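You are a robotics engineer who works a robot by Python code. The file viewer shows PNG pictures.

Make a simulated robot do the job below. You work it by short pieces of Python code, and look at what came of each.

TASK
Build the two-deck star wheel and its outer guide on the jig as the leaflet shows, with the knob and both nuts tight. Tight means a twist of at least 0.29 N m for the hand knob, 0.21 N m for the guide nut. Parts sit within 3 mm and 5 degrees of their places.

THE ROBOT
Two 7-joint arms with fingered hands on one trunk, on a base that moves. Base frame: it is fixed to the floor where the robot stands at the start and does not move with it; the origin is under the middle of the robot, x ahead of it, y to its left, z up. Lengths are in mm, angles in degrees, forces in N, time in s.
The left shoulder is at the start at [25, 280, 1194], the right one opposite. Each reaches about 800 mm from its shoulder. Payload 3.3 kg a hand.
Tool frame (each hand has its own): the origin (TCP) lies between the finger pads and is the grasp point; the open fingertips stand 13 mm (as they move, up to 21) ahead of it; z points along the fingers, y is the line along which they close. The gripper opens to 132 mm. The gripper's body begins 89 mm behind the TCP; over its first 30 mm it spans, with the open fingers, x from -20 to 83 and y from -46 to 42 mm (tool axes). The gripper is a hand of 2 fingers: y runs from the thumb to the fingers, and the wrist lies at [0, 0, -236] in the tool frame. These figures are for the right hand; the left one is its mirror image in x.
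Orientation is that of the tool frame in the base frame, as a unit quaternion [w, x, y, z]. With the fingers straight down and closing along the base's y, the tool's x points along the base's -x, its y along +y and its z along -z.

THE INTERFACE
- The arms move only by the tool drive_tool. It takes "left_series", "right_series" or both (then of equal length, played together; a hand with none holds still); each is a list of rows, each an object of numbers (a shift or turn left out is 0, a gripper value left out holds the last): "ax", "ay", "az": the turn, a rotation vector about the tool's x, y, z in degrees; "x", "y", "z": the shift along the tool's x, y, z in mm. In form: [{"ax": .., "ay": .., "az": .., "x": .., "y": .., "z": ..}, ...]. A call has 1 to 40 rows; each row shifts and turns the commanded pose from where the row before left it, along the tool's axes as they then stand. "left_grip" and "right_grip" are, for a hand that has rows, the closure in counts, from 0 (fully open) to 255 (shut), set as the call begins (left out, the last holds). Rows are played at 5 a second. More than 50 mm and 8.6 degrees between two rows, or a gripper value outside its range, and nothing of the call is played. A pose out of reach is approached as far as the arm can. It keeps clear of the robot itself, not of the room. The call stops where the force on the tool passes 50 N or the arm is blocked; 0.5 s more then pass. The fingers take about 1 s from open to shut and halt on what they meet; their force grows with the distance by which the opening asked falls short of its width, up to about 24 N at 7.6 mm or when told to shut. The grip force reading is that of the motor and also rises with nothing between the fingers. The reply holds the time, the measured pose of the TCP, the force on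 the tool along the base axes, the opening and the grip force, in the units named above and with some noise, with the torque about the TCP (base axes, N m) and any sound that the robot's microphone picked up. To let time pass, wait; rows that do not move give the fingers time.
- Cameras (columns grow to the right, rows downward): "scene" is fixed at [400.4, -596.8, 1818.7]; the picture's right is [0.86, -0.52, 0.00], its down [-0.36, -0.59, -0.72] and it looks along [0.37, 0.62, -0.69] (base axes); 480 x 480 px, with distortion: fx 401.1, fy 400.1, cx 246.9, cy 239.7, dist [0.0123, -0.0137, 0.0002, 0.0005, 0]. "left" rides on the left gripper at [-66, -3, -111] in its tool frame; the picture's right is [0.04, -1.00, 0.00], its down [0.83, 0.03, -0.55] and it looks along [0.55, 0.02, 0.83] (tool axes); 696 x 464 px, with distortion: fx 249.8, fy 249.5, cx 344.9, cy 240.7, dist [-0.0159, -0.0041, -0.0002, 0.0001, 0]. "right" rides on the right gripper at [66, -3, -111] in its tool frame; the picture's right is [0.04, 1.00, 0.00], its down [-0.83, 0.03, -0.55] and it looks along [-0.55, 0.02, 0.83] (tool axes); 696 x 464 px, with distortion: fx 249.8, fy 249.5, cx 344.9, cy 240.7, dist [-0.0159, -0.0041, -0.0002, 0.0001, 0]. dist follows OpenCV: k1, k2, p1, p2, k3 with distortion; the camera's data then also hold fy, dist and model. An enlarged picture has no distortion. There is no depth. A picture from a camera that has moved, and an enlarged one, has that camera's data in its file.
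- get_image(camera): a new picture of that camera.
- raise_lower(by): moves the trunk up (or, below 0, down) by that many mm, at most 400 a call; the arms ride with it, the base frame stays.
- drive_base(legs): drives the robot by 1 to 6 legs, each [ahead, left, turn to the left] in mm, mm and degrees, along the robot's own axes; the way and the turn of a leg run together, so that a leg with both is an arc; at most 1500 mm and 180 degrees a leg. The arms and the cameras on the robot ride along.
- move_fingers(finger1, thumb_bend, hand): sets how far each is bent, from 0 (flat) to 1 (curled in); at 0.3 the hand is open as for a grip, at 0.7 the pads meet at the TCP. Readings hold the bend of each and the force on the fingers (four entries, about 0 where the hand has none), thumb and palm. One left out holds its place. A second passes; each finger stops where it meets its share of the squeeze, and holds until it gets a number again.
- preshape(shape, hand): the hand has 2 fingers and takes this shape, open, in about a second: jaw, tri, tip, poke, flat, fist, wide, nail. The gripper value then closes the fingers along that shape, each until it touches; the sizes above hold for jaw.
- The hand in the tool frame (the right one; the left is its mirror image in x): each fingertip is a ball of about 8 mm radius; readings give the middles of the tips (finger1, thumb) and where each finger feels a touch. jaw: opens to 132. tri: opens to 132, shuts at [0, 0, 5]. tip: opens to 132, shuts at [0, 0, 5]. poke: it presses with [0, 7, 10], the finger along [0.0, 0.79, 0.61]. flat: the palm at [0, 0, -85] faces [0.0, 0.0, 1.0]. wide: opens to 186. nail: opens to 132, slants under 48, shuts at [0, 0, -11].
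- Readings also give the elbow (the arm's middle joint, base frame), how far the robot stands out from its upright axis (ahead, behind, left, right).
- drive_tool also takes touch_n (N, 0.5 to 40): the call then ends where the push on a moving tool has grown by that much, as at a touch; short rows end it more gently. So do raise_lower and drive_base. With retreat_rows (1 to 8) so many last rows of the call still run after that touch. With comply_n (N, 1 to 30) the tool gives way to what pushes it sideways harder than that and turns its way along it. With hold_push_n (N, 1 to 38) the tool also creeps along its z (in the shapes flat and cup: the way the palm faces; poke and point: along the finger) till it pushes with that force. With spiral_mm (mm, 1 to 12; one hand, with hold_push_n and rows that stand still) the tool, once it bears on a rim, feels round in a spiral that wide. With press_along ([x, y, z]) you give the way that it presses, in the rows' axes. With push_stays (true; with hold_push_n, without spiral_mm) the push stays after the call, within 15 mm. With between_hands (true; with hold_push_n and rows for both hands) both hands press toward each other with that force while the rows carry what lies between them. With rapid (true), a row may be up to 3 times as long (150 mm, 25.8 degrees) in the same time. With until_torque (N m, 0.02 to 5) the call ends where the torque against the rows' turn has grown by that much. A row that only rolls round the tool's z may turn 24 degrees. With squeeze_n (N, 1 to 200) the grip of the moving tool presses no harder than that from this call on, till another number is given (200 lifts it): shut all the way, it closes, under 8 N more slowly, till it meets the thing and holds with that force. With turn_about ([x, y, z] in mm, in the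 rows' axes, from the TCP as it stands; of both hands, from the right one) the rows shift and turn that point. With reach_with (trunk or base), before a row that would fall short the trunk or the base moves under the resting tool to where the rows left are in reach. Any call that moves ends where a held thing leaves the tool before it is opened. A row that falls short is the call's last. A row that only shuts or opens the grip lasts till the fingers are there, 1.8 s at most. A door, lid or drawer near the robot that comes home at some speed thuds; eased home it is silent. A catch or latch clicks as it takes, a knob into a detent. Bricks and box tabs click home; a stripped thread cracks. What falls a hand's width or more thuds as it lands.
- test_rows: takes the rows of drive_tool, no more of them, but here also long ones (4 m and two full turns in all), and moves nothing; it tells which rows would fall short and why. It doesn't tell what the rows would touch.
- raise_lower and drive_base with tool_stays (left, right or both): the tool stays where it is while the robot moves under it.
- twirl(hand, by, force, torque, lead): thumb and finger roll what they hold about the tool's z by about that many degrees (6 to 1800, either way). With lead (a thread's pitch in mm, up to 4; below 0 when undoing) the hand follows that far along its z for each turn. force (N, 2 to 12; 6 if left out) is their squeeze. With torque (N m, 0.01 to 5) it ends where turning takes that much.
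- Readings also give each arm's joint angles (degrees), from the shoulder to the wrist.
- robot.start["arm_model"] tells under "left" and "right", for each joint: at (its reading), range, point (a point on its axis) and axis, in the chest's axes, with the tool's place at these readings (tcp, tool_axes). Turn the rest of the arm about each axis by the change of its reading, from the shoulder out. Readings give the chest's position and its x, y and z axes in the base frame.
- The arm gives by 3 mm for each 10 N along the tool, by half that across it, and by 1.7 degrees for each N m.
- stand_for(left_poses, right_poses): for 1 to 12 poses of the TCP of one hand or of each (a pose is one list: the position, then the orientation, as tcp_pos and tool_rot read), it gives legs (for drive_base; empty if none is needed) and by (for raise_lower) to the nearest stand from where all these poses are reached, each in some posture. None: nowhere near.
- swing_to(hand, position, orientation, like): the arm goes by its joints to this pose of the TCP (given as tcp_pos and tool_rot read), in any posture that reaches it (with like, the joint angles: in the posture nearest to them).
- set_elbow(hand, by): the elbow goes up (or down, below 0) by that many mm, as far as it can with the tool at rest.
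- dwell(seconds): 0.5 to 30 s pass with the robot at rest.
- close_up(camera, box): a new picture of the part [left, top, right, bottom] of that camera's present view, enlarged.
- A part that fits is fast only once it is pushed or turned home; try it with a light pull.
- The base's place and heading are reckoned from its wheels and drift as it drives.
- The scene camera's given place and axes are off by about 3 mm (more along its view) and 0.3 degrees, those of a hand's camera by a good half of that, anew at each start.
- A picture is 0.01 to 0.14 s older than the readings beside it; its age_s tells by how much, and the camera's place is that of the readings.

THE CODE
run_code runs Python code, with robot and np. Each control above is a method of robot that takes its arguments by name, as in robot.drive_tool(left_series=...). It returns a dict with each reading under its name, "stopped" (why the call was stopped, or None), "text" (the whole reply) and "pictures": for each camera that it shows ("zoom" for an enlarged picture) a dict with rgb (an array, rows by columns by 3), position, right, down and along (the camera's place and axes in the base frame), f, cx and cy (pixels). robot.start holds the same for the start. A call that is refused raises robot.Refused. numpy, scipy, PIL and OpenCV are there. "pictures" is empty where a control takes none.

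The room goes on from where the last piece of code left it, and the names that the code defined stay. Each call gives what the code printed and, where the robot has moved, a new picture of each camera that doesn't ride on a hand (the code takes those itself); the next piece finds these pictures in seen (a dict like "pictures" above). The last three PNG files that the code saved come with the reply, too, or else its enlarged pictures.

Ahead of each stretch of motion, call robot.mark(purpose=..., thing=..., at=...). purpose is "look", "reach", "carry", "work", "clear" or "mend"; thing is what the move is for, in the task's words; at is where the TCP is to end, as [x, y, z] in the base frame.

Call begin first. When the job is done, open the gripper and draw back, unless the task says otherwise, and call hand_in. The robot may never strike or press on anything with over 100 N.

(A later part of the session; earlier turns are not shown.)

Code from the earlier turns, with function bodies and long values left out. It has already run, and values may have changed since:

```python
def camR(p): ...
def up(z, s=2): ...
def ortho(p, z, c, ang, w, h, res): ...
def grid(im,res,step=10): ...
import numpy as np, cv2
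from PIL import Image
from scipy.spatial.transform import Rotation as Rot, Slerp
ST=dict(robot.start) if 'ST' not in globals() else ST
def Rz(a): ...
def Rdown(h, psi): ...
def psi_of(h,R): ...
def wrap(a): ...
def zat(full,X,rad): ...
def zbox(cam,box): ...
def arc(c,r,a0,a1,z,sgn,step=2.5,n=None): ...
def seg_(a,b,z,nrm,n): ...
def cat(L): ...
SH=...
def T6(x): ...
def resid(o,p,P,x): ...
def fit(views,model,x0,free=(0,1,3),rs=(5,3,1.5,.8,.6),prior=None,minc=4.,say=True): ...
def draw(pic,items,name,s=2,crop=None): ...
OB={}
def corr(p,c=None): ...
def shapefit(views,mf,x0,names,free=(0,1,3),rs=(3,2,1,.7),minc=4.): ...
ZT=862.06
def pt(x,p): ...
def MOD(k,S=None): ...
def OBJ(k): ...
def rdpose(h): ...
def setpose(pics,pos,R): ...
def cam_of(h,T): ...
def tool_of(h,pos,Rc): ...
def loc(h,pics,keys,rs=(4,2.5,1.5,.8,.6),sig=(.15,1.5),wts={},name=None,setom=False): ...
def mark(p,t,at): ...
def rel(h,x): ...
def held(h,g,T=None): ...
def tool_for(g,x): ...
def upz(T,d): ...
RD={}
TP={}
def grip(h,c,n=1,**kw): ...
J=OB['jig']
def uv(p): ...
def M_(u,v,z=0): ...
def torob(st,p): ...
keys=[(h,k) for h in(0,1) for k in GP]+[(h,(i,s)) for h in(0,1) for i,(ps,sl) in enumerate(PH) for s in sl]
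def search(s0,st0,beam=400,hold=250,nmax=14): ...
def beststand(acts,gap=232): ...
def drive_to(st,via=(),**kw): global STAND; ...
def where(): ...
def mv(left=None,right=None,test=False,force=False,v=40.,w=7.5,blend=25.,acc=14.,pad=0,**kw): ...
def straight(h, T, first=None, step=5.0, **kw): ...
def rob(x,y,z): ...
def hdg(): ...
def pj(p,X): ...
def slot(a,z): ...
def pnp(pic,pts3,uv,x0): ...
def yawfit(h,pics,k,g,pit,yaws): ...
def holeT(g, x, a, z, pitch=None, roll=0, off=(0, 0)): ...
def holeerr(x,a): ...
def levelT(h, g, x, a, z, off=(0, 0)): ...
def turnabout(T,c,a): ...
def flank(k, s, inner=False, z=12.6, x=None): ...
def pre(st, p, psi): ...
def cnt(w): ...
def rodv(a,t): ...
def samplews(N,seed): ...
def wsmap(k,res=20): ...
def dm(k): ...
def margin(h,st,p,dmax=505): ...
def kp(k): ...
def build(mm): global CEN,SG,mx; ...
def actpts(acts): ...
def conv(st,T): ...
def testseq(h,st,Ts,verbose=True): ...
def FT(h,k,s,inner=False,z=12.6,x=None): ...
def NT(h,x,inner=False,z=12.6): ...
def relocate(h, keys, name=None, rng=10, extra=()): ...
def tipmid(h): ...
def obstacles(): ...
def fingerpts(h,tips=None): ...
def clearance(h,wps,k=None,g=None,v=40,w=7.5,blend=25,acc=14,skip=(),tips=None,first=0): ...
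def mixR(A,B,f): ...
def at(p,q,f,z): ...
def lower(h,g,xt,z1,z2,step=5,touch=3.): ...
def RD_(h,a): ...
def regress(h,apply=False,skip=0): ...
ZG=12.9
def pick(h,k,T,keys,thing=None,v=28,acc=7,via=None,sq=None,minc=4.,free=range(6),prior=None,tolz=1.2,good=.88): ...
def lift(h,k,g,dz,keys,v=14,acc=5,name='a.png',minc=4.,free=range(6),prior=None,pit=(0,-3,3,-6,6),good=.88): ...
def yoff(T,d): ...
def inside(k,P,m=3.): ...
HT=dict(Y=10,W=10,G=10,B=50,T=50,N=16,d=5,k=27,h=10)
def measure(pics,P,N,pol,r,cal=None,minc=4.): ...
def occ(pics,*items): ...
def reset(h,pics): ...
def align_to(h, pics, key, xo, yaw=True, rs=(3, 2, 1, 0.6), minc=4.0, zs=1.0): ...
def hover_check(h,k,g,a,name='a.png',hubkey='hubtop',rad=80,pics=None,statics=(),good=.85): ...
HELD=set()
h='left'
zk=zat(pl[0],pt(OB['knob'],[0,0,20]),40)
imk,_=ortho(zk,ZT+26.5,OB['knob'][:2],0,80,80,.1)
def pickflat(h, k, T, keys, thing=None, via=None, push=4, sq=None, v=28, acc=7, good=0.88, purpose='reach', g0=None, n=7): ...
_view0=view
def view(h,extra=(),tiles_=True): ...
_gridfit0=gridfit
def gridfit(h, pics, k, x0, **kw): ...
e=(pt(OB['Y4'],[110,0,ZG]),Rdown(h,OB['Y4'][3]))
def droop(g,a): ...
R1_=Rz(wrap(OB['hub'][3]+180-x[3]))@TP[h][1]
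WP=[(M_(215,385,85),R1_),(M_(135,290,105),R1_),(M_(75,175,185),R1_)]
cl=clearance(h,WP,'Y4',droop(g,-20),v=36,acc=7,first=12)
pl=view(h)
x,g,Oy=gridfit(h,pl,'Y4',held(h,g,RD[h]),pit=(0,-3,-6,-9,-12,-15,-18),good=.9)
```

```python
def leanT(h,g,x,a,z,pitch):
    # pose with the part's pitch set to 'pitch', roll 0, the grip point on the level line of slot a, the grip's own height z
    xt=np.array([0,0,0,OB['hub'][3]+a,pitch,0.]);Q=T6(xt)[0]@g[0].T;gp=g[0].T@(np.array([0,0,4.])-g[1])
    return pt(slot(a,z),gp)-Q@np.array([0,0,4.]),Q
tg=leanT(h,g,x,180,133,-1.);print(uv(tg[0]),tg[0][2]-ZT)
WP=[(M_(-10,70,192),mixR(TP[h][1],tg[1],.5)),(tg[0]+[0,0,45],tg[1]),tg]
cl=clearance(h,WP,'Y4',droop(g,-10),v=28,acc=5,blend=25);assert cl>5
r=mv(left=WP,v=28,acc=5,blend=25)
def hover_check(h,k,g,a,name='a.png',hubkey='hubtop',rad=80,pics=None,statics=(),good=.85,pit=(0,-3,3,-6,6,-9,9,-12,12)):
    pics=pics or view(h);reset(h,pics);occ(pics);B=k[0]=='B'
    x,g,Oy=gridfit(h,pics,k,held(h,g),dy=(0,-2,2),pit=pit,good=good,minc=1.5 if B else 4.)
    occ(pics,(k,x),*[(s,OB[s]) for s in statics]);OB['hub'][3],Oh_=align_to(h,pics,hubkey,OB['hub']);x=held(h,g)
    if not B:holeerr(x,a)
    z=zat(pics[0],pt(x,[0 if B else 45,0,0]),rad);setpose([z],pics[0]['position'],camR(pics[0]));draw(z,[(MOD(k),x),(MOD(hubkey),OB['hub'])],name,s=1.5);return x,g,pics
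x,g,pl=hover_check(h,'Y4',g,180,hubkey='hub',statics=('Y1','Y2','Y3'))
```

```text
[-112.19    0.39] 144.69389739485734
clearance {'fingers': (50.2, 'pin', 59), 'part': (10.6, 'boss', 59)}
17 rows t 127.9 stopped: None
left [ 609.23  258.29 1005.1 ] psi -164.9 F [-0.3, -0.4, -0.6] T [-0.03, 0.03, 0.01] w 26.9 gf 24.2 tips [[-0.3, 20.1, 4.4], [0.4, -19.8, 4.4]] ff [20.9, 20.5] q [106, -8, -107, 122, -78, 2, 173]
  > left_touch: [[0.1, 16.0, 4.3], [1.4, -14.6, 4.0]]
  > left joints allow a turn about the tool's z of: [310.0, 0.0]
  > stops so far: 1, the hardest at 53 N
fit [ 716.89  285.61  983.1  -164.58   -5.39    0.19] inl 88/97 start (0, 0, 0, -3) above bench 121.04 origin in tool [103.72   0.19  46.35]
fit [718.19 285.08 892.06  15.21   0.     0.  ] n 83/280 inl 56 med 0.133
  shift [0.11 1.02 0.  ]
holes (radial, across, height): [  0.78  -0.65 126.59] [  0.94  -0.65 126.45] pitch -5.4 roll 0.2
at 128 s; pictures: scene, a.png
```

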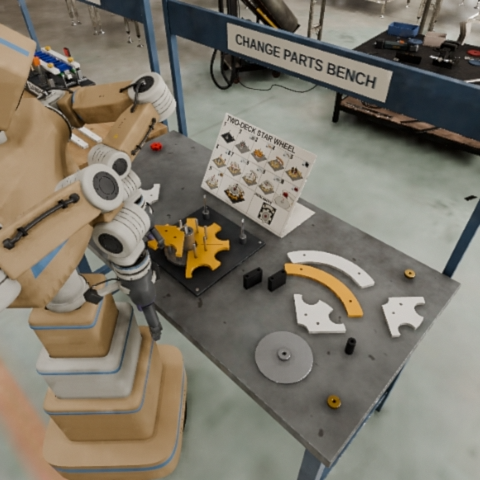

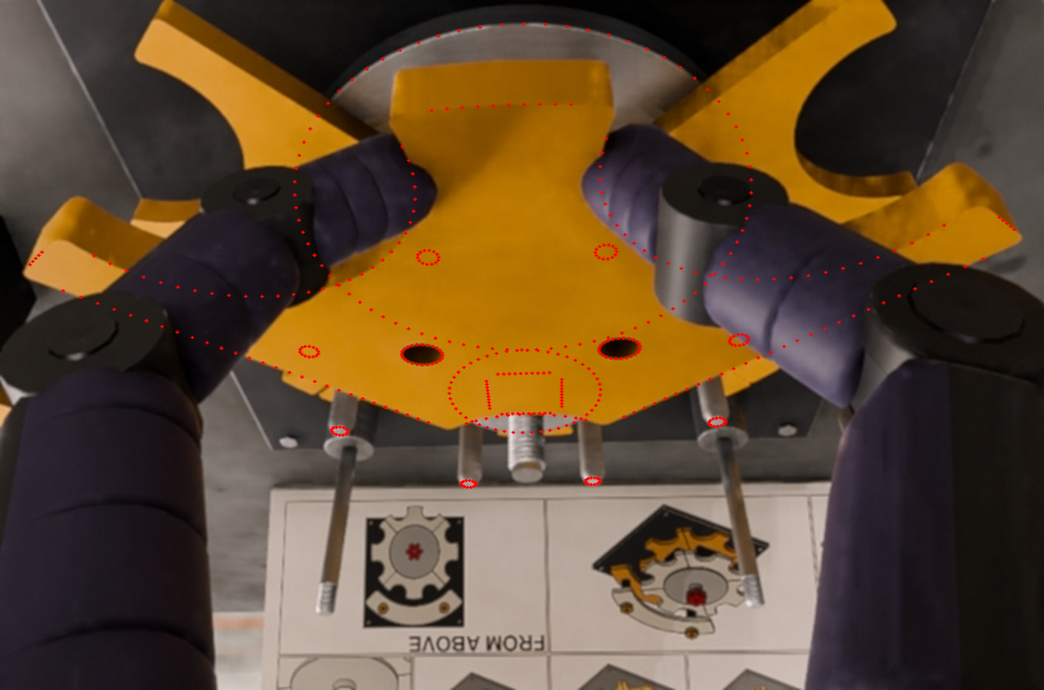

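```python
T_=levelT(h,g,x,180,39);print(T_[0]-TP[h][0])
ok=mv(left=[upz(T_,88),T_],test=True,v=8,blend=0)
if ok:
    r=straight(h,T_,first=upz(T_,89),step=5,touch_n=4.5)
    x,g,pl=hover_check(h,'Y4',g,180,hubkey='hubtop',good=.7,pit=(6,3,9,0,12))
```

```text
[  0.01  -0.49 -92.5 ]
13 rows; every row is in reach
t 132.2 stopped: None
left [608.93 257.59 913.4 ] psi -164.9 F [-0.2, 0.1, -0.9] T [-0.06, -0.02, 0.0] w 26.9 gf 24.4 tips [[-0.3, 20.1, 4.4], [0.4, -19.8, 4.4]] ff [21.3, 20.9] q [95, -13, -122, 112, -70, -11, 169]
  > left_touch: [[0.2, 16.5, 3.8], [1.1, -13.9, 4.4]]
  > left joints allow a turn about the tool's z of: [70.0, 0.0]
  > stops so far: 1, the hardest at 53 N
fit [ 718.64  286.24  901.56 -164.81   -0.29    0.17] inl 75/92 start (0, 0, 0, 6) above bench 39.50 origin in tool [107.24   0.73  37.03]
fit [719.18 285.72 891.99  15.47   0.     0.  ] n 102/200 inl 56 med 0.225
  shift [-0.88  0.38  0.07]
holes (radial, across, height): [ 0.49 -0.94 39.93] [ 0.28 -0.94 39.8 ] pitch -0.3 roll 0.2
at 132 s; pictures: scene, a.png
```

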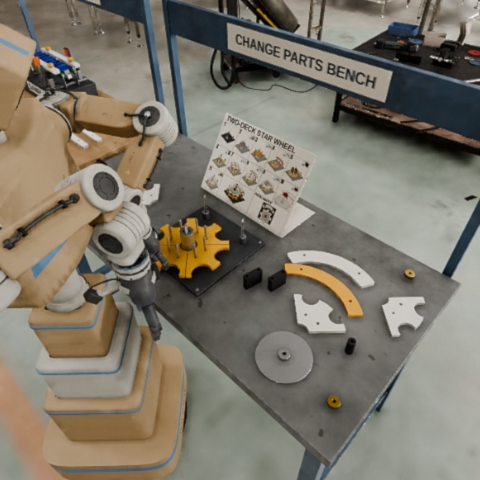

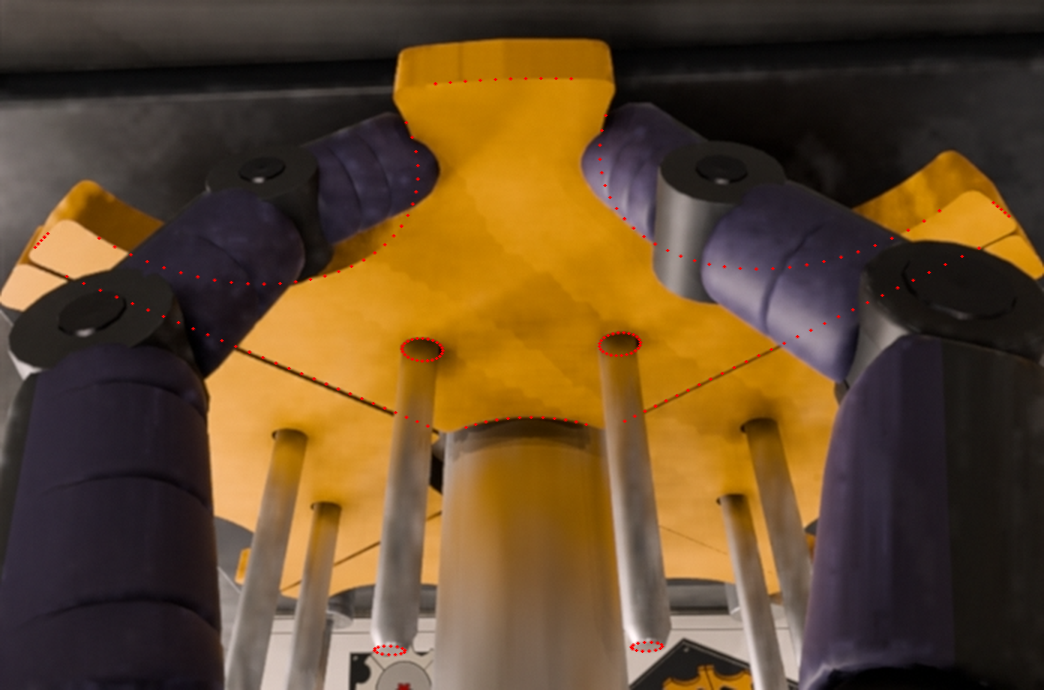

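```python
OB['Y4']=slot(180,40);HELD=set()
def margin(h,st,p,dmax=505):
    x,y=torob(st,p);y=y if h==0 else -y;d=np.hypot(x-25,y-280);place=np.hypot(p[0]-60,p[1])<200
    m=min(d-(238 if place else 200),dmax-d,y-np.interp(x,[350,400,450,480],[15,33,72,105]),x-np.interp(y,[300,450,700],[205,100,20]))
    if place:m=min(m,np.interp(x,[280,330,400],[440,480,600])-y)
    return m
build(22)
cur=where();a0=frozenset((h_,k) for h_,k in keys if margin(h_,cur,kp(k),dm(k))>=22);print(cur,[k for h_,k in a0 if isinstance(k,str)])
for hl in(None,'B3'):
  for res in search((2,frozenset(['GY']),frozenset(['g']),hl,None),cur,beam=300,hold=120)[:2]:
    print(hl,res[0])
    for st,acts in res[1]:s,m,ms=beststand(acts,228);print('  ',s.round(0),round(m),acts,ms)
```

```text
[-364.51  125.94  -45.28] ['Y4', 'W3', 'Y3', 'Y2']
None 3345.288345678008
   [-364.  -49.   33.] 46 ['R:GY', 'R:GY>g', 'R:B2', 'R:B2>far', 'R:B1', 'R:B1>right'] [64, 46, 90, 128, 47, 46]
   [-401.  118.  -34.] 80 ['L:B3', 'L:B3>near'] [80, 80]
   [-340.  -90.   16.] 30 ['R:T2', 'L:B4', 'L:B4>left', 'R:T2>pR'] [120, 145, 30, 30]
   [-326.  -43.    0.] 26 ['R:W1', 'L:T1', 'L:T1>pL', 'R:W1>right', 'L:W4', 'L:W4>left', 'L:W3', 'L:W3>near'] [85, 53, 26, 26, 70, 102, 90, 26]
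   [-350. -222.   52.] 38 ['R:W2', 'R:W2>far', 'R:GW', 'R:GW>g'] [38, 90, 78, 38]
   [-417.  -22.   19.] 83 ['R:disc', 'R:disc>c', 'R:N1'] [93, 84, 83]
   [-345.  343.  -63.] 56 ['L:knob', 'L:knob>c'] [56, 56]
   [-360. -120.   70.] 137 ['R:N1>pL'] [137]
   [-345. -358.   63.] 38 ['R:N2', 'R:N2>pR'] [38, 70]
None 3272.047444922764
   [-349.  -39.   29.] 46 ['R:GY', 'R:GY>g', 'R:B2', 'R:B2>far', 'R:B1', 'R:B1>right'] [65, 46, 89, 128, 47, 47]
   [-404.  119.  -34.] 80 ['L:B3', 'L:B3>near'] [80, 81]
   [-339.  -81.   14.] 30 ['R:T2', 'L:B4', 'L:B4>left', 'R:T2>pR'] [113, 137, 30, 30]
   [-324.  -42.    0.] 26 ['R:W1', 'L:T1', 'L:T1>pL', 'R:W1>right', 'L:W4', 'L:W4>left', 'L:W3', 'L:W3>near'] [86, 51, 27, 26, 73, 100, 92, 26]
   [-350. -222.   52.] 38 ['R:W2', 'R:W2>far', 'R:GW', 'R:GW>g'] [38, 90, 78, 38]
   [-345. -362.   63.] 39 ['R:N2'] [39]
   [-400. -237.  -61.] 147 ['L:disc'] [147]
   [-345.  342.  -63.] 55 ['L:disc>c', 'L:knob', 'L:knob>c'] [56, 55, 56]
   [-358. -119.   70.] 137 ['R:N2>pL'] [137]
   [-338.   24.   13.] 75 ['R:N1', 'R:N1>pR'] [76, 75]
B3 3761.6523994111894
   [-349.  -40.   30.] 46 ['R:GY', 'R:GY>g', 'R:B2', 'R:B2>far', 'R:B1', 'R:B1>right'] [66, 46, 89, 129, 46, 47]
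   [-329.  -87.   -4.] 58 ['R:T2', 'L:B3>left', 'L:B4', 'L:B4>near', 'L:T1', 'L:T1>pL'] [59, 76, 74, 58, 64, 59]
   [-379. -267.   52.] 35 ['R:T2>pR', 'R:W2', 'R:W2>far', 'R:W1', 'R:W1>right', 'R:GW'] [66, 35, 35, 35, 129, 44]
   [-435.   25.  -23.] 97 ['L:W4', 'L:W4>left', 'L:W3', 'L:W3>near'] [98, 122, 97, 97]
   [-340.   58.   15.] 43 ['R:GW>g', 'R:disc', 'R:disc>c', 'R:N1'] [44, 61, 80, 43]
   [-345.  343.  -63.] 55 ['L:knob', 'L:knob>c'] [55, 56]
   [-356. -133.   72.] 137 ['R:N1>pL'] [137]
   [-345. -361.   63.] 38 ['R:N2', 'R:N2>pR'] [38, 66]
B3 3313.7587140913197
   [-349.  -39.   29.] 47 ['R:GY', 'R:GY>g', 'R:B2', 'R:B2>far', 'R:B1', 'R:B1>right'] [66, 47, 89, 128, 47, 47]
   [-441.  -76.  -12.] 120 ['L:B3>left', 'L:B4', 'L:B4>near'] [120, 121, 121]
   [-347.  -43.   25.] 102 ['R:T2', 'R:T2>pR'] [102, 102]
   [-326.  -43.    0.] 26 ['R:W1', 'L:T1', 'L:T1>pL', 'R:W1>right', 'L:W4', 'L:W4>left', 'L:W3', 'L:W3>near'] [85, 54, 26, 26, 70, 102, 89, 26]
   [-350. -222.   52.] 38 ['R:W2', 'R:W2>far', 'R:GW', 'R:GW>g'] [38, 91, 78, 38]
   [-415.  -21.   19.] 83 ['R:disc', 'R:disc>c', 'R:N1'] [93, 84, 83]
   [-345.  343.  -63.] 56 ['L:knob', 'L:knob>c'] [56, 56]
   [-360. -120.   70.] 137 ['R:N1>pL'] [137]
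   [-345. -360.   63.] 39 ['R:N2', 'R:N2>pR'] [39, 67]
at 132 s; pictures: none, as the robot has not moved
```

```python
PLAN=dict(C=['R:GY','R:GY>g','R:B2','R:B2>far','R:B1','R:B1>right'],D=['L:B3','L:B3>left','L:B4','L:B4>near','L:T1','L:T1>pL'],E=['R:T2','R:T2>pR','R:W2','R:W2>right','R:W1','R:W1>far'],
 F=['L:W4','L:W4>near','L:W3','L:W3>left'],G=['R:GW','R:GW>g','R:disc','R:disc>c'],H=['L:knob','L:knob>c'],I=['R:N1','R:N1>pL'],J=['R:N2','R:N2>pR'])
STS={}
for k,acts in PLAN.items():s,m,ms=beststand(acts,228);STS[k]=s;print(k,s.round(0),round(m),ms)
h='right'
def GT(h,x,c,side,z=ZG):
    # guide: pinch across its width in the middle, camera to one side
    return pt(x,[(202+SH['g'+c])/2,0,z]),Rdown(h,x[3]+90*side)
def BT(h,x,flip=0,z=42):return pt(x,[0,0,z]),Rdown(h,x[3]+180*flip)
def bslot(a,z=50):
    s=slot(a,z);s[:3]=pt(s,[SH['hx'],0,0]);return s
PJ=lambda z:np.r_[OB['posts'][:2],ZT+z,15.35,0,0]
a=GT(h,OB['GY'],'Y',-1);b=GT(h,PJ(40),'Y',-1)
print([wrap(OB[k][3]-J[3]) for k in('B1','B2','B3','B4')])
c=BT(h,OB['B2']);d=BT(h,bslot(0),1);e=BT(h,OB['B1']);f=BT(h,bslot(-90))
seq=[upz(a,60),a,upz(a,60),(at(a[0],b[0],.3,150),b[1]),upz(b,95),b,upz(b,90),upz(c,55),c,upz(c,60),(at(c[0],d[0],.5,185),mixR(c[1],d[1],.5)),upz(d,75),d,upz(d,70),upz(e,55),e,upz(e,60),upz(f,75),f,upz(f,70)]
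testseq(h,STS['C'],seq);print([torob(STS['C'],uv(T[0])).round(0) for T in(a,b,c,d,e,f)])
```

```text
C [-354.  -42.   31.] 46 [65, 46, 90, 128, 47, 46]
D [-361.   -3.  -17.] 2 [2, 86, 2, 76, 2, 67]
E [-351. -207.   39.] 19 [19, 65, 19, 107, 50, 19]
F [-435.   24.  -23.] 97 [97, 99, 97, 121]
G [-347.  -85.   26.] -13 [-13, 10, -13, 58]
H [-345.  342.  -63.] 55 [55, 55]
I [-347.   75.   17.] 25 [25, 26]
J [-345. -358.   63.] 38 [38, 71]
[np.float64(-101.43580782317495), np.float64(-99.29791533898754), np.float64(177.51879409735636), np.float64(-91.83523720067792)]
every row is in reach
[array([ 311., -601.]), array([ 481., -237.]), array([ 262., -446.]), array([ 376., -175.]), array([ 254., -373.]), array([ 296., -195.])]
at 132 s; pictures: scene
```

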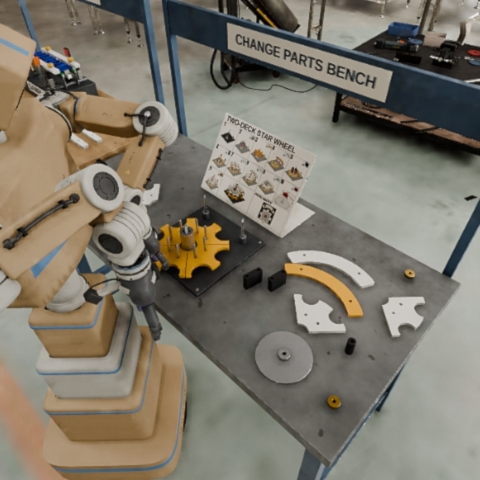

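```python
h='left'
mark('clear','yellow star segment',TP[h][0]+[0,0,100])
r=grip(h,cnt(52))
b3=BT(h,OB['B3']);print(psi_of(h,b3[1])-J[3])
R0=TP[h][1]
WP=[(TP[h][0]+[0,0,95],mixR(R0,b3[1],.35)),(M_(-30,60,160),mixR(R0,b3[1],.8)),(M_(75,185,140),b3[1]),(M_(125,340,92),b3[1]),(M_(105,520,90),b3[1]),upz(b3,45)]
cl=clearance(h,WP,v=45,first=4,blend=30,tips=[[0,48,5],[0,-48,5]]);mv(left=WP,v=45,blend=30,test=True)
```

```text
t 133.4 stopped: None
left [609.03 257.49 913.2 ] psi -164.9 F [-0.7, 0.0, 0.3] T [0.01, 0.02, -0.01] w 52.7 gf 0.0 tips [[0.5, 34.4, 4.9], [-0.6, -35.0, 3.8]] ff [0.0, 0.0] q [95, -13, -122, 112, -70, -11, 169]
  > left_mean force: [-0.28, 0.02, -0.21]
  > right_mean force: [-0.53, 0.05, 0.06]
  > left joints allow a turn about the tool's z of: [70.0, 0.0]
  > stops so far: 1, the hardest at 53 N
-182.48120590264364
clearance {'fingers': (22.3, 'Y4', 4)}
22 rows; every row is in reach
at 133 s; pictures: scene
```

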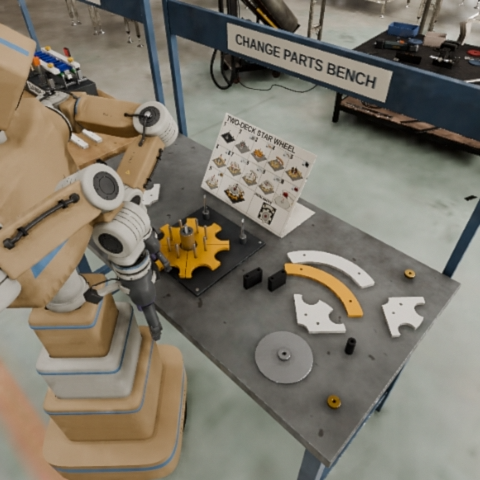

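```python
mark('reach','spacer block',b3[0])
r=mv(left=WP,v=45,blend=30,left_grip=cnt(80))
def seepart(h,k,pics=None,free=(0,1,3),rng=6,name='a.png',rad=45,zs=.5):
    # measure a part on the bench from the hand camera, in the frame of the readings
    pics=pics or view(h);reset(h,pics);z=zat(pics[0],pt(OB[k],[0,0,HT[k[0]]]),rad);setpose([z],pics[0]['position'],camR(pics[0]));z['caps']=pics[0]['caps'];pics.append(z)
    best=None;M=MOD(k);mc=1.5 if k[0] in 'BT' else 4.
    for dx,dy in [(0,0)]+[(a,b) for a in(-4,0,4) for b in(-4,0,4) if a or b]:
        x,O=fit(pics,M,OB[k]+[dx,dy,0,0,0,0],free=tuple(free)+(2,),rs=(rng/2,2,1.2,.8,.6),prior={2:zs},minc=mc,say=False);n=(np.abs(resid(O[0],corr(pics[0]),M[0],x))<.2).sum()
        if best is None or n>best[0]:best=(n,x,O[0])
        if n>.75*len(M[0]):break
    n,x,O=best;print(k,x,'inl %d/%d'%(n,len(M[0])),'moved',x-OB[k]);draw(z,[(M,x,O)],name,s=1.5)
    dz=x[2]-OB[k][2];TP[h]=upz(TP[h],-dz);x[2]-=dz;OB[k]=x;return pics
SH.update(bl=30.9,bw=10.,bz=50.,tR=11.6,tz=50.)
pl=seepart(h,'B3')
```

```text
22 rows t 138.9 stopped: None
left [621.92 907.72 950.3 ] psi -167.5 F [0.6, 0.7, 0.6] T [0.03, 0.01, -0.02] w 77.1 gf 0.1 tips [[0.2, 47.8, 4.9], [-0.5, -47.9, 3.3]] ff [0.0, 0.0] q [75, 132, -108, 93, -60, 9, 4]
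  > left joints allow a turn about the tool's z of: [210.0, -170.0]
  > stops so far: 1, the hardest at 53 N
B3 [ 620.34  908.49  861.84 -167.51    0.      0.  ] inl 86/116 moved [-0.31  0.18 -0.22 -0.38  0.    0.  ]
at 139 s; pictures: scene, a.png
```

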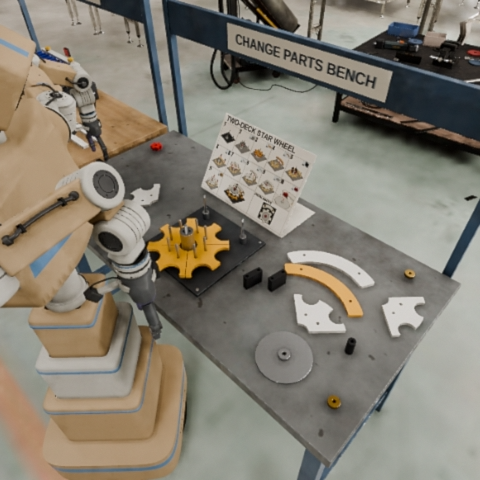

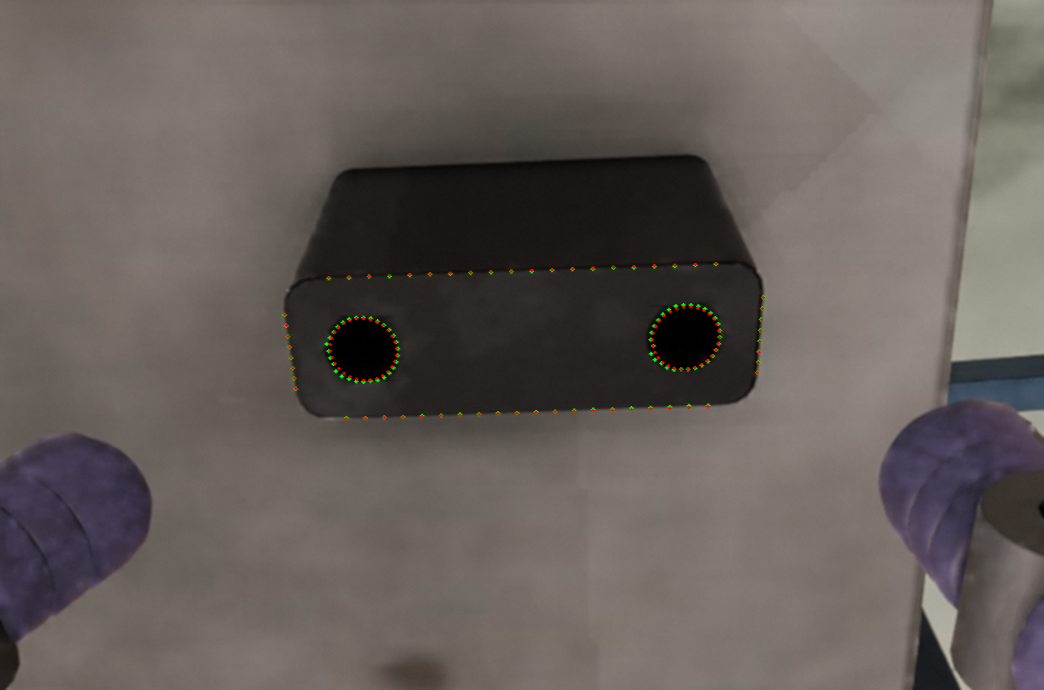

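```python
BSIDE={};SH['bhr']=4.6
def m_block(S,side=0):
    z=S['bz'];l=S['bl'];w=S['bw'];L=[]
    for s in(1,-1):
        L.append((*seg_((s*w,-l+5),(s*w,l-5),z,(s,0),20),0));L.append((*seg_((-w+4,s*l),(w-4,s*l),z,(0,s),8),0))
        L.append((*arc((0,s*S['hy']),S['bhr'],0,360,z,-1,n=30),2))
    if side:L.append((*seg_((side*w,-l+5),(side*w,l-5),0,(side,0),24),0))
    return cat(L)
def m_tube(S,side=None):
    L=[(*arc((0,0),S['tR'],0,360,S['tz'],1,n=40),0),(*arc((0,0),S['bhr'],0,360,S['tz'],-1,n=30),2)]
    if side is not None:L.append((*arc((0,0),S['tR'],side-70,side+70,0,1,n=24),0))
    return cat(L)
_MOD0=MOD
def MOD(k,S=None):
    if k[0]=='B':return m_block(S or SH,BSIDE.get(k,0))
    if k[0]=='T':return m_tube(S or SH,BSIDE.get(k))
    return _MOD0(k,S)
def pickup(h,k,T,thing,sq=None,v=16,acc=6,good=.7,g0=None,free=range(6),prior=None):
    mark('reach',thing,T[0])
    r=mv(**{h:[upz(T,22),T]},v=v,acc=acc,blend=10,quiet=True,**({h+'_grip':g0} if g0 is not None else {}))
    r=grip(h,255,**(dict(squeeze_n=sq) if sq else {}))
    R,t=T6(OB[k]);c=R.T@(cam_of(h,TP[h])[0]-t)
    if k[0]=='B':BSIDE[k]=int(np.sign(c[0]))
    if k[0]=='T':BSIDE[k]=np.degrees(np.arctan2(c[1],c[0]))
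    x,g,pics=see_held(h,k,rel(h,OB[k]),dy=(tipmid(h),0,-2,2),pit=(0,),good=good,free=free,prior=prior);HELD.add(k);return x,g,pics
def see_held(h,k,g,dy=(0,-2,2),pit=(0,-2,2,-4,4),good=.7,name='a.png',rad=45,free=range(6),prior=None,dx=(0,)):
    pics=view(h);reset(h,pics);x0=held(h,g);z=zat(pics[0],pt(x0,[0,0,HT[k[0]]*.6]),rad);setpose([z],pics[0]['position'],camR(pics[0]));z['caps']=pics[0]['caps'];pics.append(z)
    x,g,Oy=gridfit(h,pics,k,x0,dy=dy,dx=dx,pit=pit,good=good,minc=1.5 if k[0] in 'BT' else 4.,free=free,prior=prior);draw(z,[(MOD(k),x,Oy)],name,s=1.3);return x,g,pics
x,gB3,pl=pickup(h,'B3',BT(h,OB['B3']),'spacer block')
```

```text
t 142.0 stopped: None
left [622.62 908.02 903.4 ] psi -167.5 F [-0.1, -0.3, 0.4] T [0.0, -0.01, 0.0] w 55.6 gf 23.8 tips [[0.3, 36.7, 4.6], [-0.3, -36.5, 3.1]] ff [22.0, 22.0] q [81, 128, -120, 88, -53, 7, 3]
  > left_mean force: [-0.25, 0.0, 0.05]
  > left_touch: [[-0.5, 31.5, 4.6], [-0.4, -31.0, 3.3]]
  > right_mean force: [-0.11, 0.09, -0.1]
  > left joints allow a turn about the tool's z of: [200.0, -180.0]
  > stops so far: 1, the hardest at 53 N
fit [ 621.09  906.34  862.06 -167.29   -0.17   -0.24] inl 116/124 start (np.float64(0.10000000000000142), 0, 0, 0) above bench 0.00 origin in tool [-1.66  0.3  42.03]
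at 142 s; pictures: scene, a.png
```

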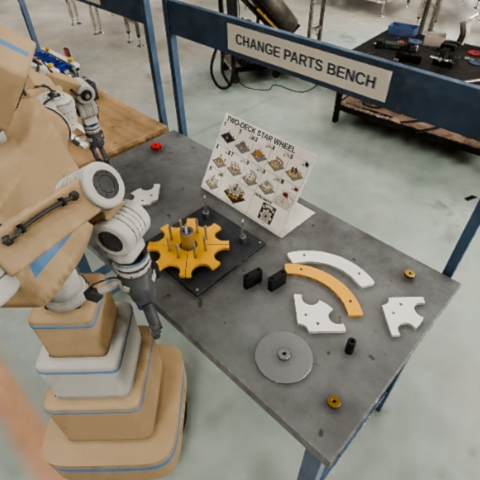

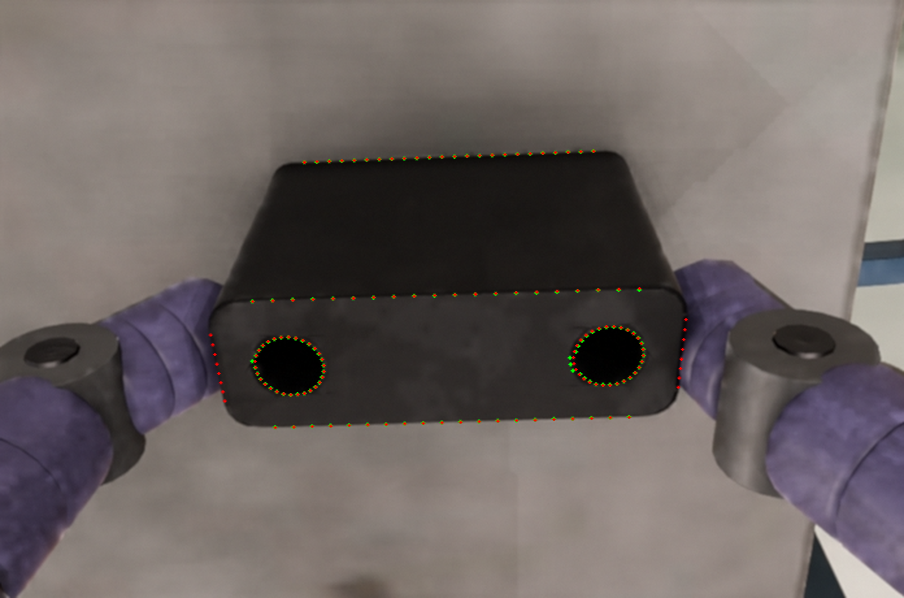

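```python
SC_=(-354,-42,31)
hd=hdg();R0=TP['left'][1]
parkL=(rob(305,395,128),Rdown('left',hd+100))
WL=[upz(TP['left'],52),(M_(110,510,94),Rz(-35)@R0),(M_(140,350,98),Rz(-75)@R0),parkL]
a=GT('right',OB['GY'],'Y',-1)
TP['right']=rdpose('right');WR=[(rob(335,-420,130),mixR(TP['right'][1],conv(SC_,a)[1],.6)),conv(SC_,upz(a,75))]
cl=clearance('left',WL,'B3',gB3,v=42,w=8,first=6);assert cl>10
mark('carry','spacer block',parkL[0])
r=mv(left=WL,right=WR,v=42,w=8,right_grip=cnt(60))
mark('reach','yellow guide',upz(a,75)[0])
r=drive_to(SC_)
pr=relocate('right',['GY','GW','W1','W2','T2'],'a.png')
```

```text
clearance {'fingers': (60.7, 'post', 59), 'part': (44.2, 'W3', 29)}
20 rows t 147.1 stopped: None
left [792.67 503.52 988.3 ] psi 70.3 F [0.0, -0.2, -0.8] T [0.0, 0.0, -0.02] w 55.5 gf 23.7 tips [[0.3, 36.7, 4.6], [-0.3, -36.5, 3.1]] ff [22.2, 22.2] q [102, 67, -110, 121, -80, -1, -27]
right [ 297.58 -367.61  951.8 ] psi -151.0 F [0.2, -0.7, 0.3] T [-0.03, 0.01, 0.0] w 60.3 gf 0.1 tips [[0.1, 38.2, 5.4], [-0.4, -39.2, 4.6]] ff [0.1, 0.1] q [108, 75, -130, 76, -68, 9, -57]
  > left_touch: [[-0.1, 31.2, 5.2], [0.2, -31.5, 3.7]]
  > left joints allow a turn about the tool's z of: [140.0, -200.0]
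  > right joints allow a turn about the tool's z of: [230.0, -120.0]
  > stops so far: 1, the hardest at 53 N
[[33.8, -178.2, 76.28]] now at [-356.85  -48.73   32.12]
t 150.9 stopped: None
left [297.94 637.41 987.6 ] psi 147.9 F [-0.9, -0.2, -1.0] T [-0.02, 0.02, 0.0] w 55.3 gf 24.2 tips [[0.3, 36.7, 4.6], [-0.3, -36.5, 3.1]] ff [22.0, 22.0] q [102, 67, -110, 121, -80, -1, -27]
right [1041.25  -31.54  951.6 ] psi -73.5 F [0.5, 0.1, 0.8] T [-0.01, -0.03, 0.03] w 60.3 gf 0.1 tips [[0.1, 38.2, 5.4], [-0.4, -39.2, 4.6]] ff [0.0, 0.0] q [108, 75, -130, 76, -68, 9, -57]
  > left_touch: [[0.1, 32.1, 5.3], [-0.5, -30.3, 4.9]]
  > stops so far: 1, the hardest at 53 N
loc right [1038.26  -36.12  951.48] psi -73.74 lean [ 0.02 -0.26] | -readings [-2.31 -4.33 -0.52] [-0.07 -0.01 -0.32] | -planned [-2.99 -4.58 -0.12] | {'GY': (168, 0.17), 'GW': (160, 0.12), 'W1': (179, 0.16), 'W2': (0, None), 'T2': (0, None)}
OM [-4.2  -6.81 -0.66]
at 151 s; pictures: scene, a.png
```

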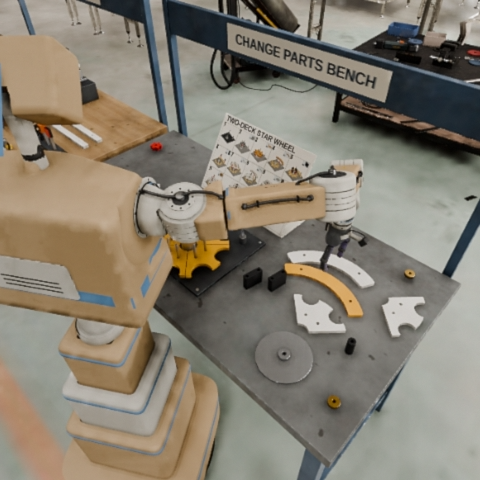

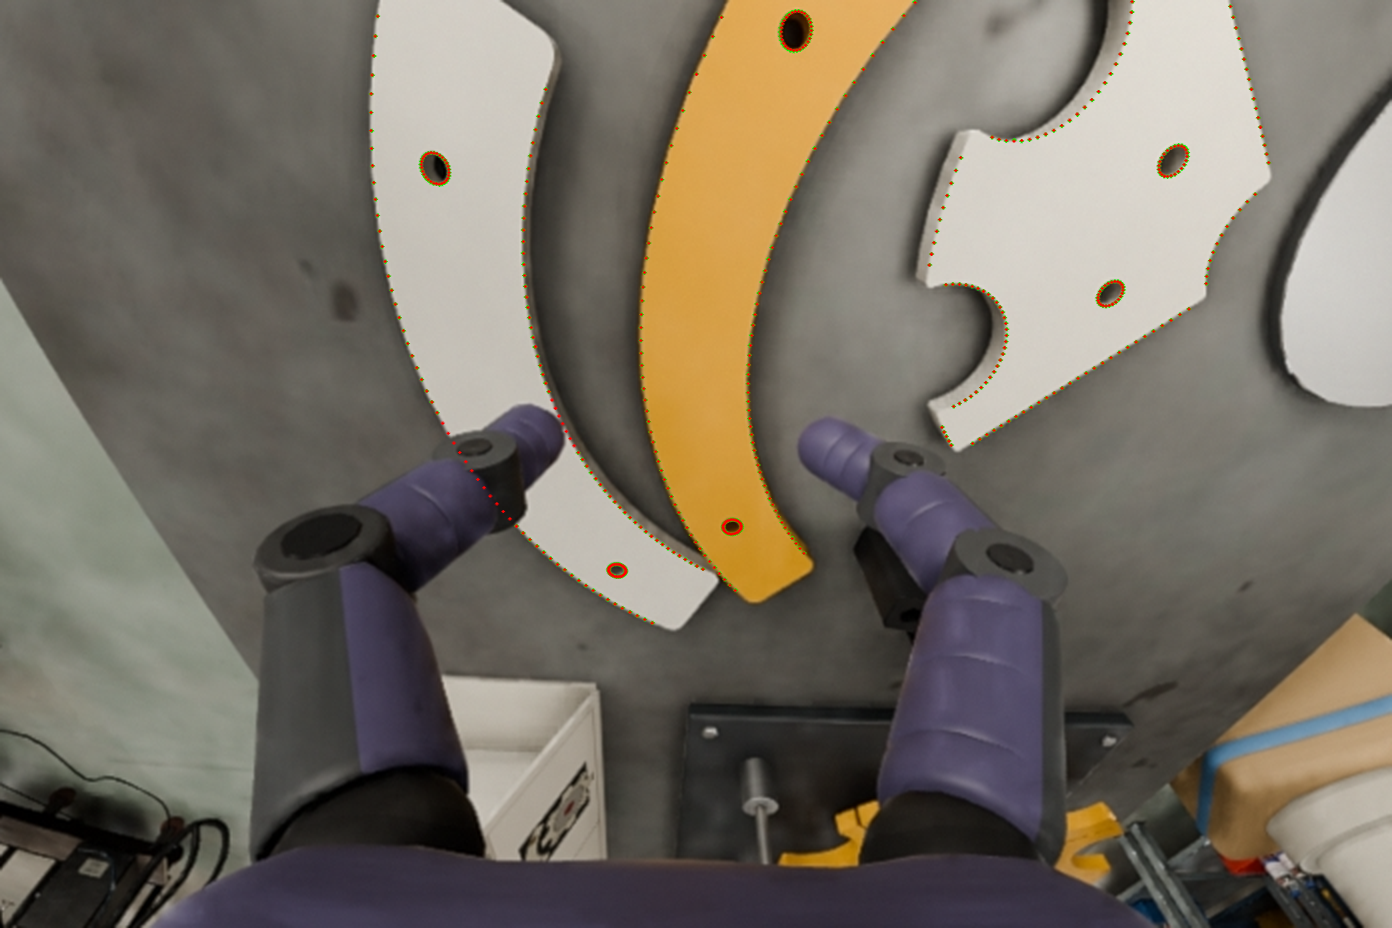

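```python
def m_guide(S,c):
    t=S['t'];L=[(*arc((0,0),S['gRo'],-42,42,t,1,n=60),1),(*arc((0,0),S['g'+c],-42,42,t,-1,n=60),1)];a=np.radians(S.get('ga',45.))
    for s in(1,-1):
        L.append((*arc((S['ghx'],s*S['ghy']),S['hr'],0,360,t,-1,n=30),1))
        d=np.array([np.cos(a),s*np.sin(a)]);L.append((*seg_(d*(S['g'+c]+7),d*195,t,(-d[1]*s,d[0]*s),12),1))
    return cat(L)
SH['ga']=45.
xg,_=shapefit([pr],lambda S:m_guide(S,'Y'),OB['GY'],['ga'],free=(0,1,2,3),rs=(2,1,.7));TP['right']=upz(TP['right'],ZT-xg[2]);xg[2]=ZT;OB['GY']=xg
h='right'
def pickflat(h,k,T,thing=None,via=None,push=4,v=20,acc=6,good=.85,purpose='reach',g0=None,n=6,dz=-.9):
    mark(purpose,thing,T[0])
    r=mv(**{h:(via if via is not None else [upz(T,30)])+[upz(T,dz)]},v=v,acc=acc,blend=15,**({h+'_grip':g0} if g0 is not None else {}))
    r=grip(h,255,n=n,hold_push_n=push)
    if ST[h+'_grip_force']<21:r=grip(h,255)
    pics=view(h);reset(h,pics)
    x,g,Oy=gridfit(h,pics,k,OB[k],dy=(0,-2,2,-5,5),dx=(0,-2,2),yaws=(0,-3,3),good=good);draw(pics[0],[(MOD(k),x,Oy)],'a.png',s=1);HELD.add(k)
    print('TCP over the underside %.1f'%(RD[h][0][2]-x[2]));return x,g,pics
x,g,pr=pickflat(h,'GY',GT(h,OB['GY'],'Y',-1),thing='yellow guide')
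```

```text
[862.04 -88.83 861.83  15.36   0.     0.  ] {'ga': 45.0} 168 0.097
8 rows t 152.7 stopped: None
right [1037.57  -41.86  874.1 ] psi -74.7 F [0.1, -0.7, 3.9] T [-0.02, 0.15, 0.06] w 60.1 gf 0.0 tips [[0.1, 38.2, 5.4], [-0.4, -39.2, 4.6]] ff [3.3, 0.1] q [87, 71, -125, 70, -54, 11, -55]
  > left_touch: [[0.3, 30.8, 5.4], [-0.6, -31.1, 3.1]]
  > right_touch: [[0.3, 38.1, 14.1], -]
  > right joints allow a turn about the tool's z of: [240.0, -120.0]
  > stops so far: 1, the hardest at 53 N
t 154.6 stopped: None
right [1036.48  -41.45  873.6 ] psi -74.7 F [-0.2, -0.3, 1.5] T [0.02, 0.0, -0.02] w 38.3 gf 24.3 tips [[0.4, 26.6, 3.8], [0.8, -24.9, 3.5]] ff [22.1, 20.5] q [87, 71, -125, 70, -53, 11, -55]
  > left_mean force: [0.07, 0.04, -0.7]
  > left_touch: [[-0.3, 31.5, 5.5], [0.6, -30.7, 4.5]]
  > right_mean force: [-0.74, -0.38, 3.67]
  > right_touch: [[0.7, 21.8, 4.7], [-0.2, -20.2, 4.4]]
  > right joints allow a turn about the tool's z of: [240.0, -120.0]
  > stops so far: 1, the hardest at 53 N
fit [862.09 -90.   862.11  15.73   0.22   0.11] inl 117/132 start (0, 0, 0, 0) above bench 0.05 origin in tool [  0.27 181.15  11.61]
TCP over the underside 11.5
at 155 s; pictures: scene, a.png
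```

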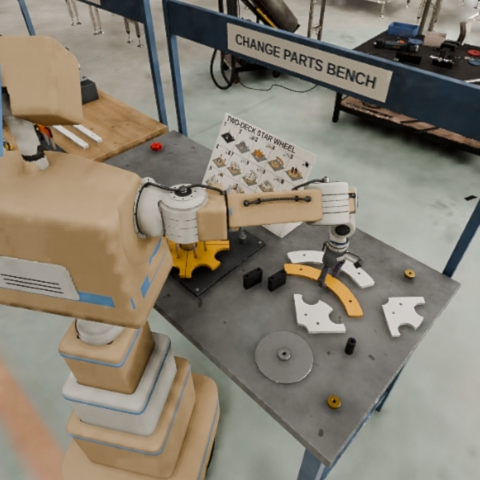

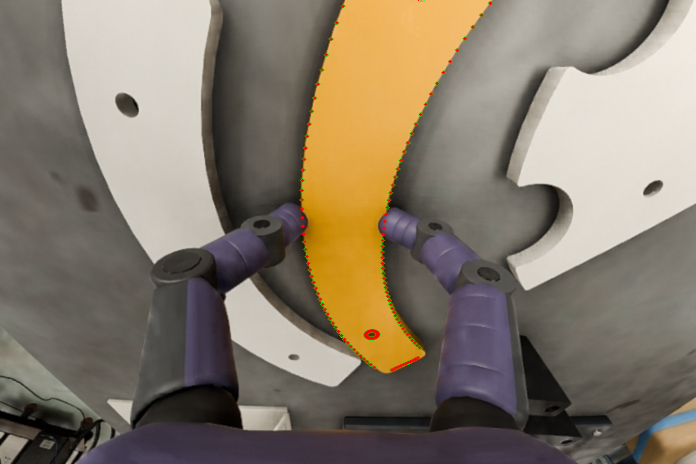

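```python
mark('carry','yellow guide',GT(h,PJ(40),'Y',-1)[0])
r=mv(right=[upz(TP[h],62)],v=16,acc=5)
pr=view(h);reset(h,pr);x,g,Oy=gridfit(h,pr,'GY',held(h,g),dy=(0,-2,2),pit=(0,-1.5,1.5,-3,3),good=.85);draw(pr[0],[(MOD('GY'),x,Oy)],'a.png',s=1)
tg=tool_for(g,PJ(127))
WP=[(M_(190,-345,150),mixR(TP[h][1],tg[1],.6)),(at(M_(190,-345,150),tg[0],.9,152),tg[1]),tg]
cl=clearance(h,WP,'GY',g,v=36,acc=7);mv(right=WP,v=36,acc=7,test=True)
```

```text
8 rows t 156.5 stopped: None
right [1037.68  -41.76  934.8 ] psi -74.6 F [-0.1, -0.5, -1.0] T [-0.02, -0.04, -0.04] w 38.3 gf 24.3 tips [[0.4, 26.6, 3.8], [0.8, -24.9, 3.5]] ff [21.5, 21.3] q [99, 76, -122, 75, -68, 8, -58]
  > left_touch: [[0.7, 30.7, 5.8], [0.3, -30.5, 4.5]]
  > right_touch: [[-0.5, 22.3, 4.1], [0.4, -20.3, 3.8]]
  > right joints allow a turn about the tool's z of: [230.0, -120.0]
  > stops so far: 1, the hardest at 53 N
fit [862.3  -90.21 922.84  15.92   0.11   0.32] inl 112/130 start (0, 0, 0, 0) above bench 60.78 origin in tool [  0.64 181.09  11.94]
clearance {'fingers': (21.6, 'post', 41), 'part': (10.0, 'post', 59)}
18 rows; every row is in reach
at 156 s; pictures: scene, a.png
```

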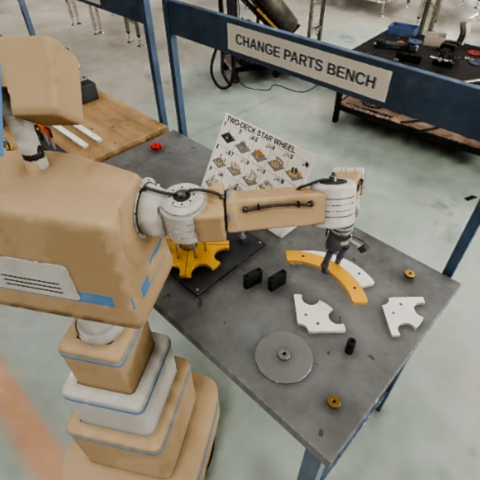

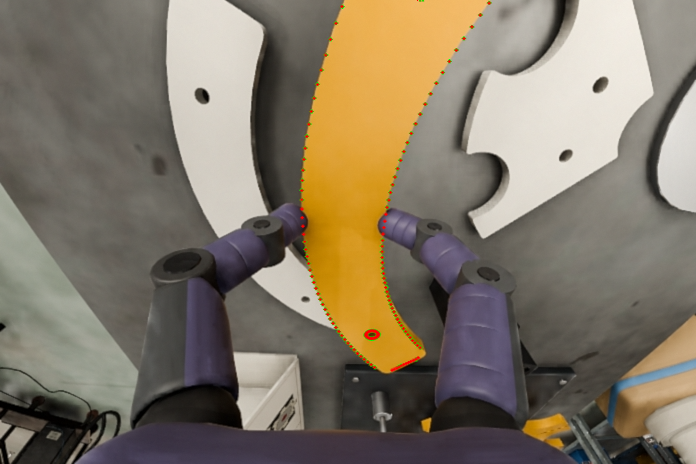

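```python
SH.update(ghx=157.7,ghy=91.);OB['posts']=np.array([718.0,286.05,ZT,15.36,0,0]);PJ=lambda z:np.r_[OB['posts'][:2],ZT+z,15.36,0,0]
tg=tool_for(g,PJ(127));WP[-1]=tg
r=mv(right=WP,v=36,acc=7)
for k,a_ in dict(Y1=90,Y2=0,Y3=-90,Y4=180).items():OB[k]=slot(a_,40)
pr=view(h);reset(h,pr);x,g,Oy=gridfit(h,pr,'GY',held(h,g),dy=(0,-2,2),pit=(0,-1.5,1.5,-3,3),good=.85)
occ(pr,('GY',x));O=loc(h,pr,['posts','plate','hubtop','stud','Y2'],sig=(.04,1.),rs=(3,2,1.2,.8,.6));x=held(h,g)
def posterr(x):
    R,t=T6(PJ(0));e=[R.T@(pt(x,[SH['ghx'],s*SH['ghy'],0])-t)-[SH['ghx'],s*SH['ghy'],0] for s in(1,-1)];print('holes (u,v,height): left',e[0],'right',e[1]);return e
posterr(x);draw(pr[0],[(MOD('GY'),x)]+[(MOD(k),OBJ(k),O[k]) for k in O],'a.png');
Image.fromarray(up(zbox('scene',[185,170,265,250]))['rgb']).save('b.png')
```

```text
18 rows t 161.2 stopped: None
right [ 894.98  334.6  1000.7 ] psi -75.1 F [-0.2, -1.1, -1.3] T [0.02, 0.0, -0.01] w 38.2 gf 23.2 tips [[0.4, 26.6, 3.8], [0.8, -24.9, 3.5]] ff [21.3, 21.3] q [101, 17, -117, 67, -72, 19, -8]
  > left_touch: [[-0.1, 30.7, 4.6], [0.1, -31.0, 3.9]]
  > right_touch: [[-0.2, 22.4, 3.8], [-0.6, -20.0, 3.7]]
  > right joints allow a turn about the tool's z of: [180.0, -180.0]
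  > stops so far: 1, the hardest at 53 N
fit [719.93 287.58 987.44  15.34  -0.34  -0.29] inl 113/129 start (0, 0, 0, 0) above bench 125.38 origin in tool [  0.79 180.82  12.8 ]
loc right [894.38 335.44 999.89] psi -74.90 lean [-0.03 -0.83] | -readings [-0.1   0.76 -0.97] [-0.48  0.33  0.28] | -planned [-0.1   0.76 -0.97] | {'posts': (0, None), 'plate': (30, 0.36), 'hubtop': (152, 0.33), 'stud': (30, 0.05), 'Y2': (153, 0.13)}
holes (u,v,height): left [  1.86   1.48 124.45] right [  2.7    1.49 126.59]
at 161 s; pictures: scene, a.png, b.png
```

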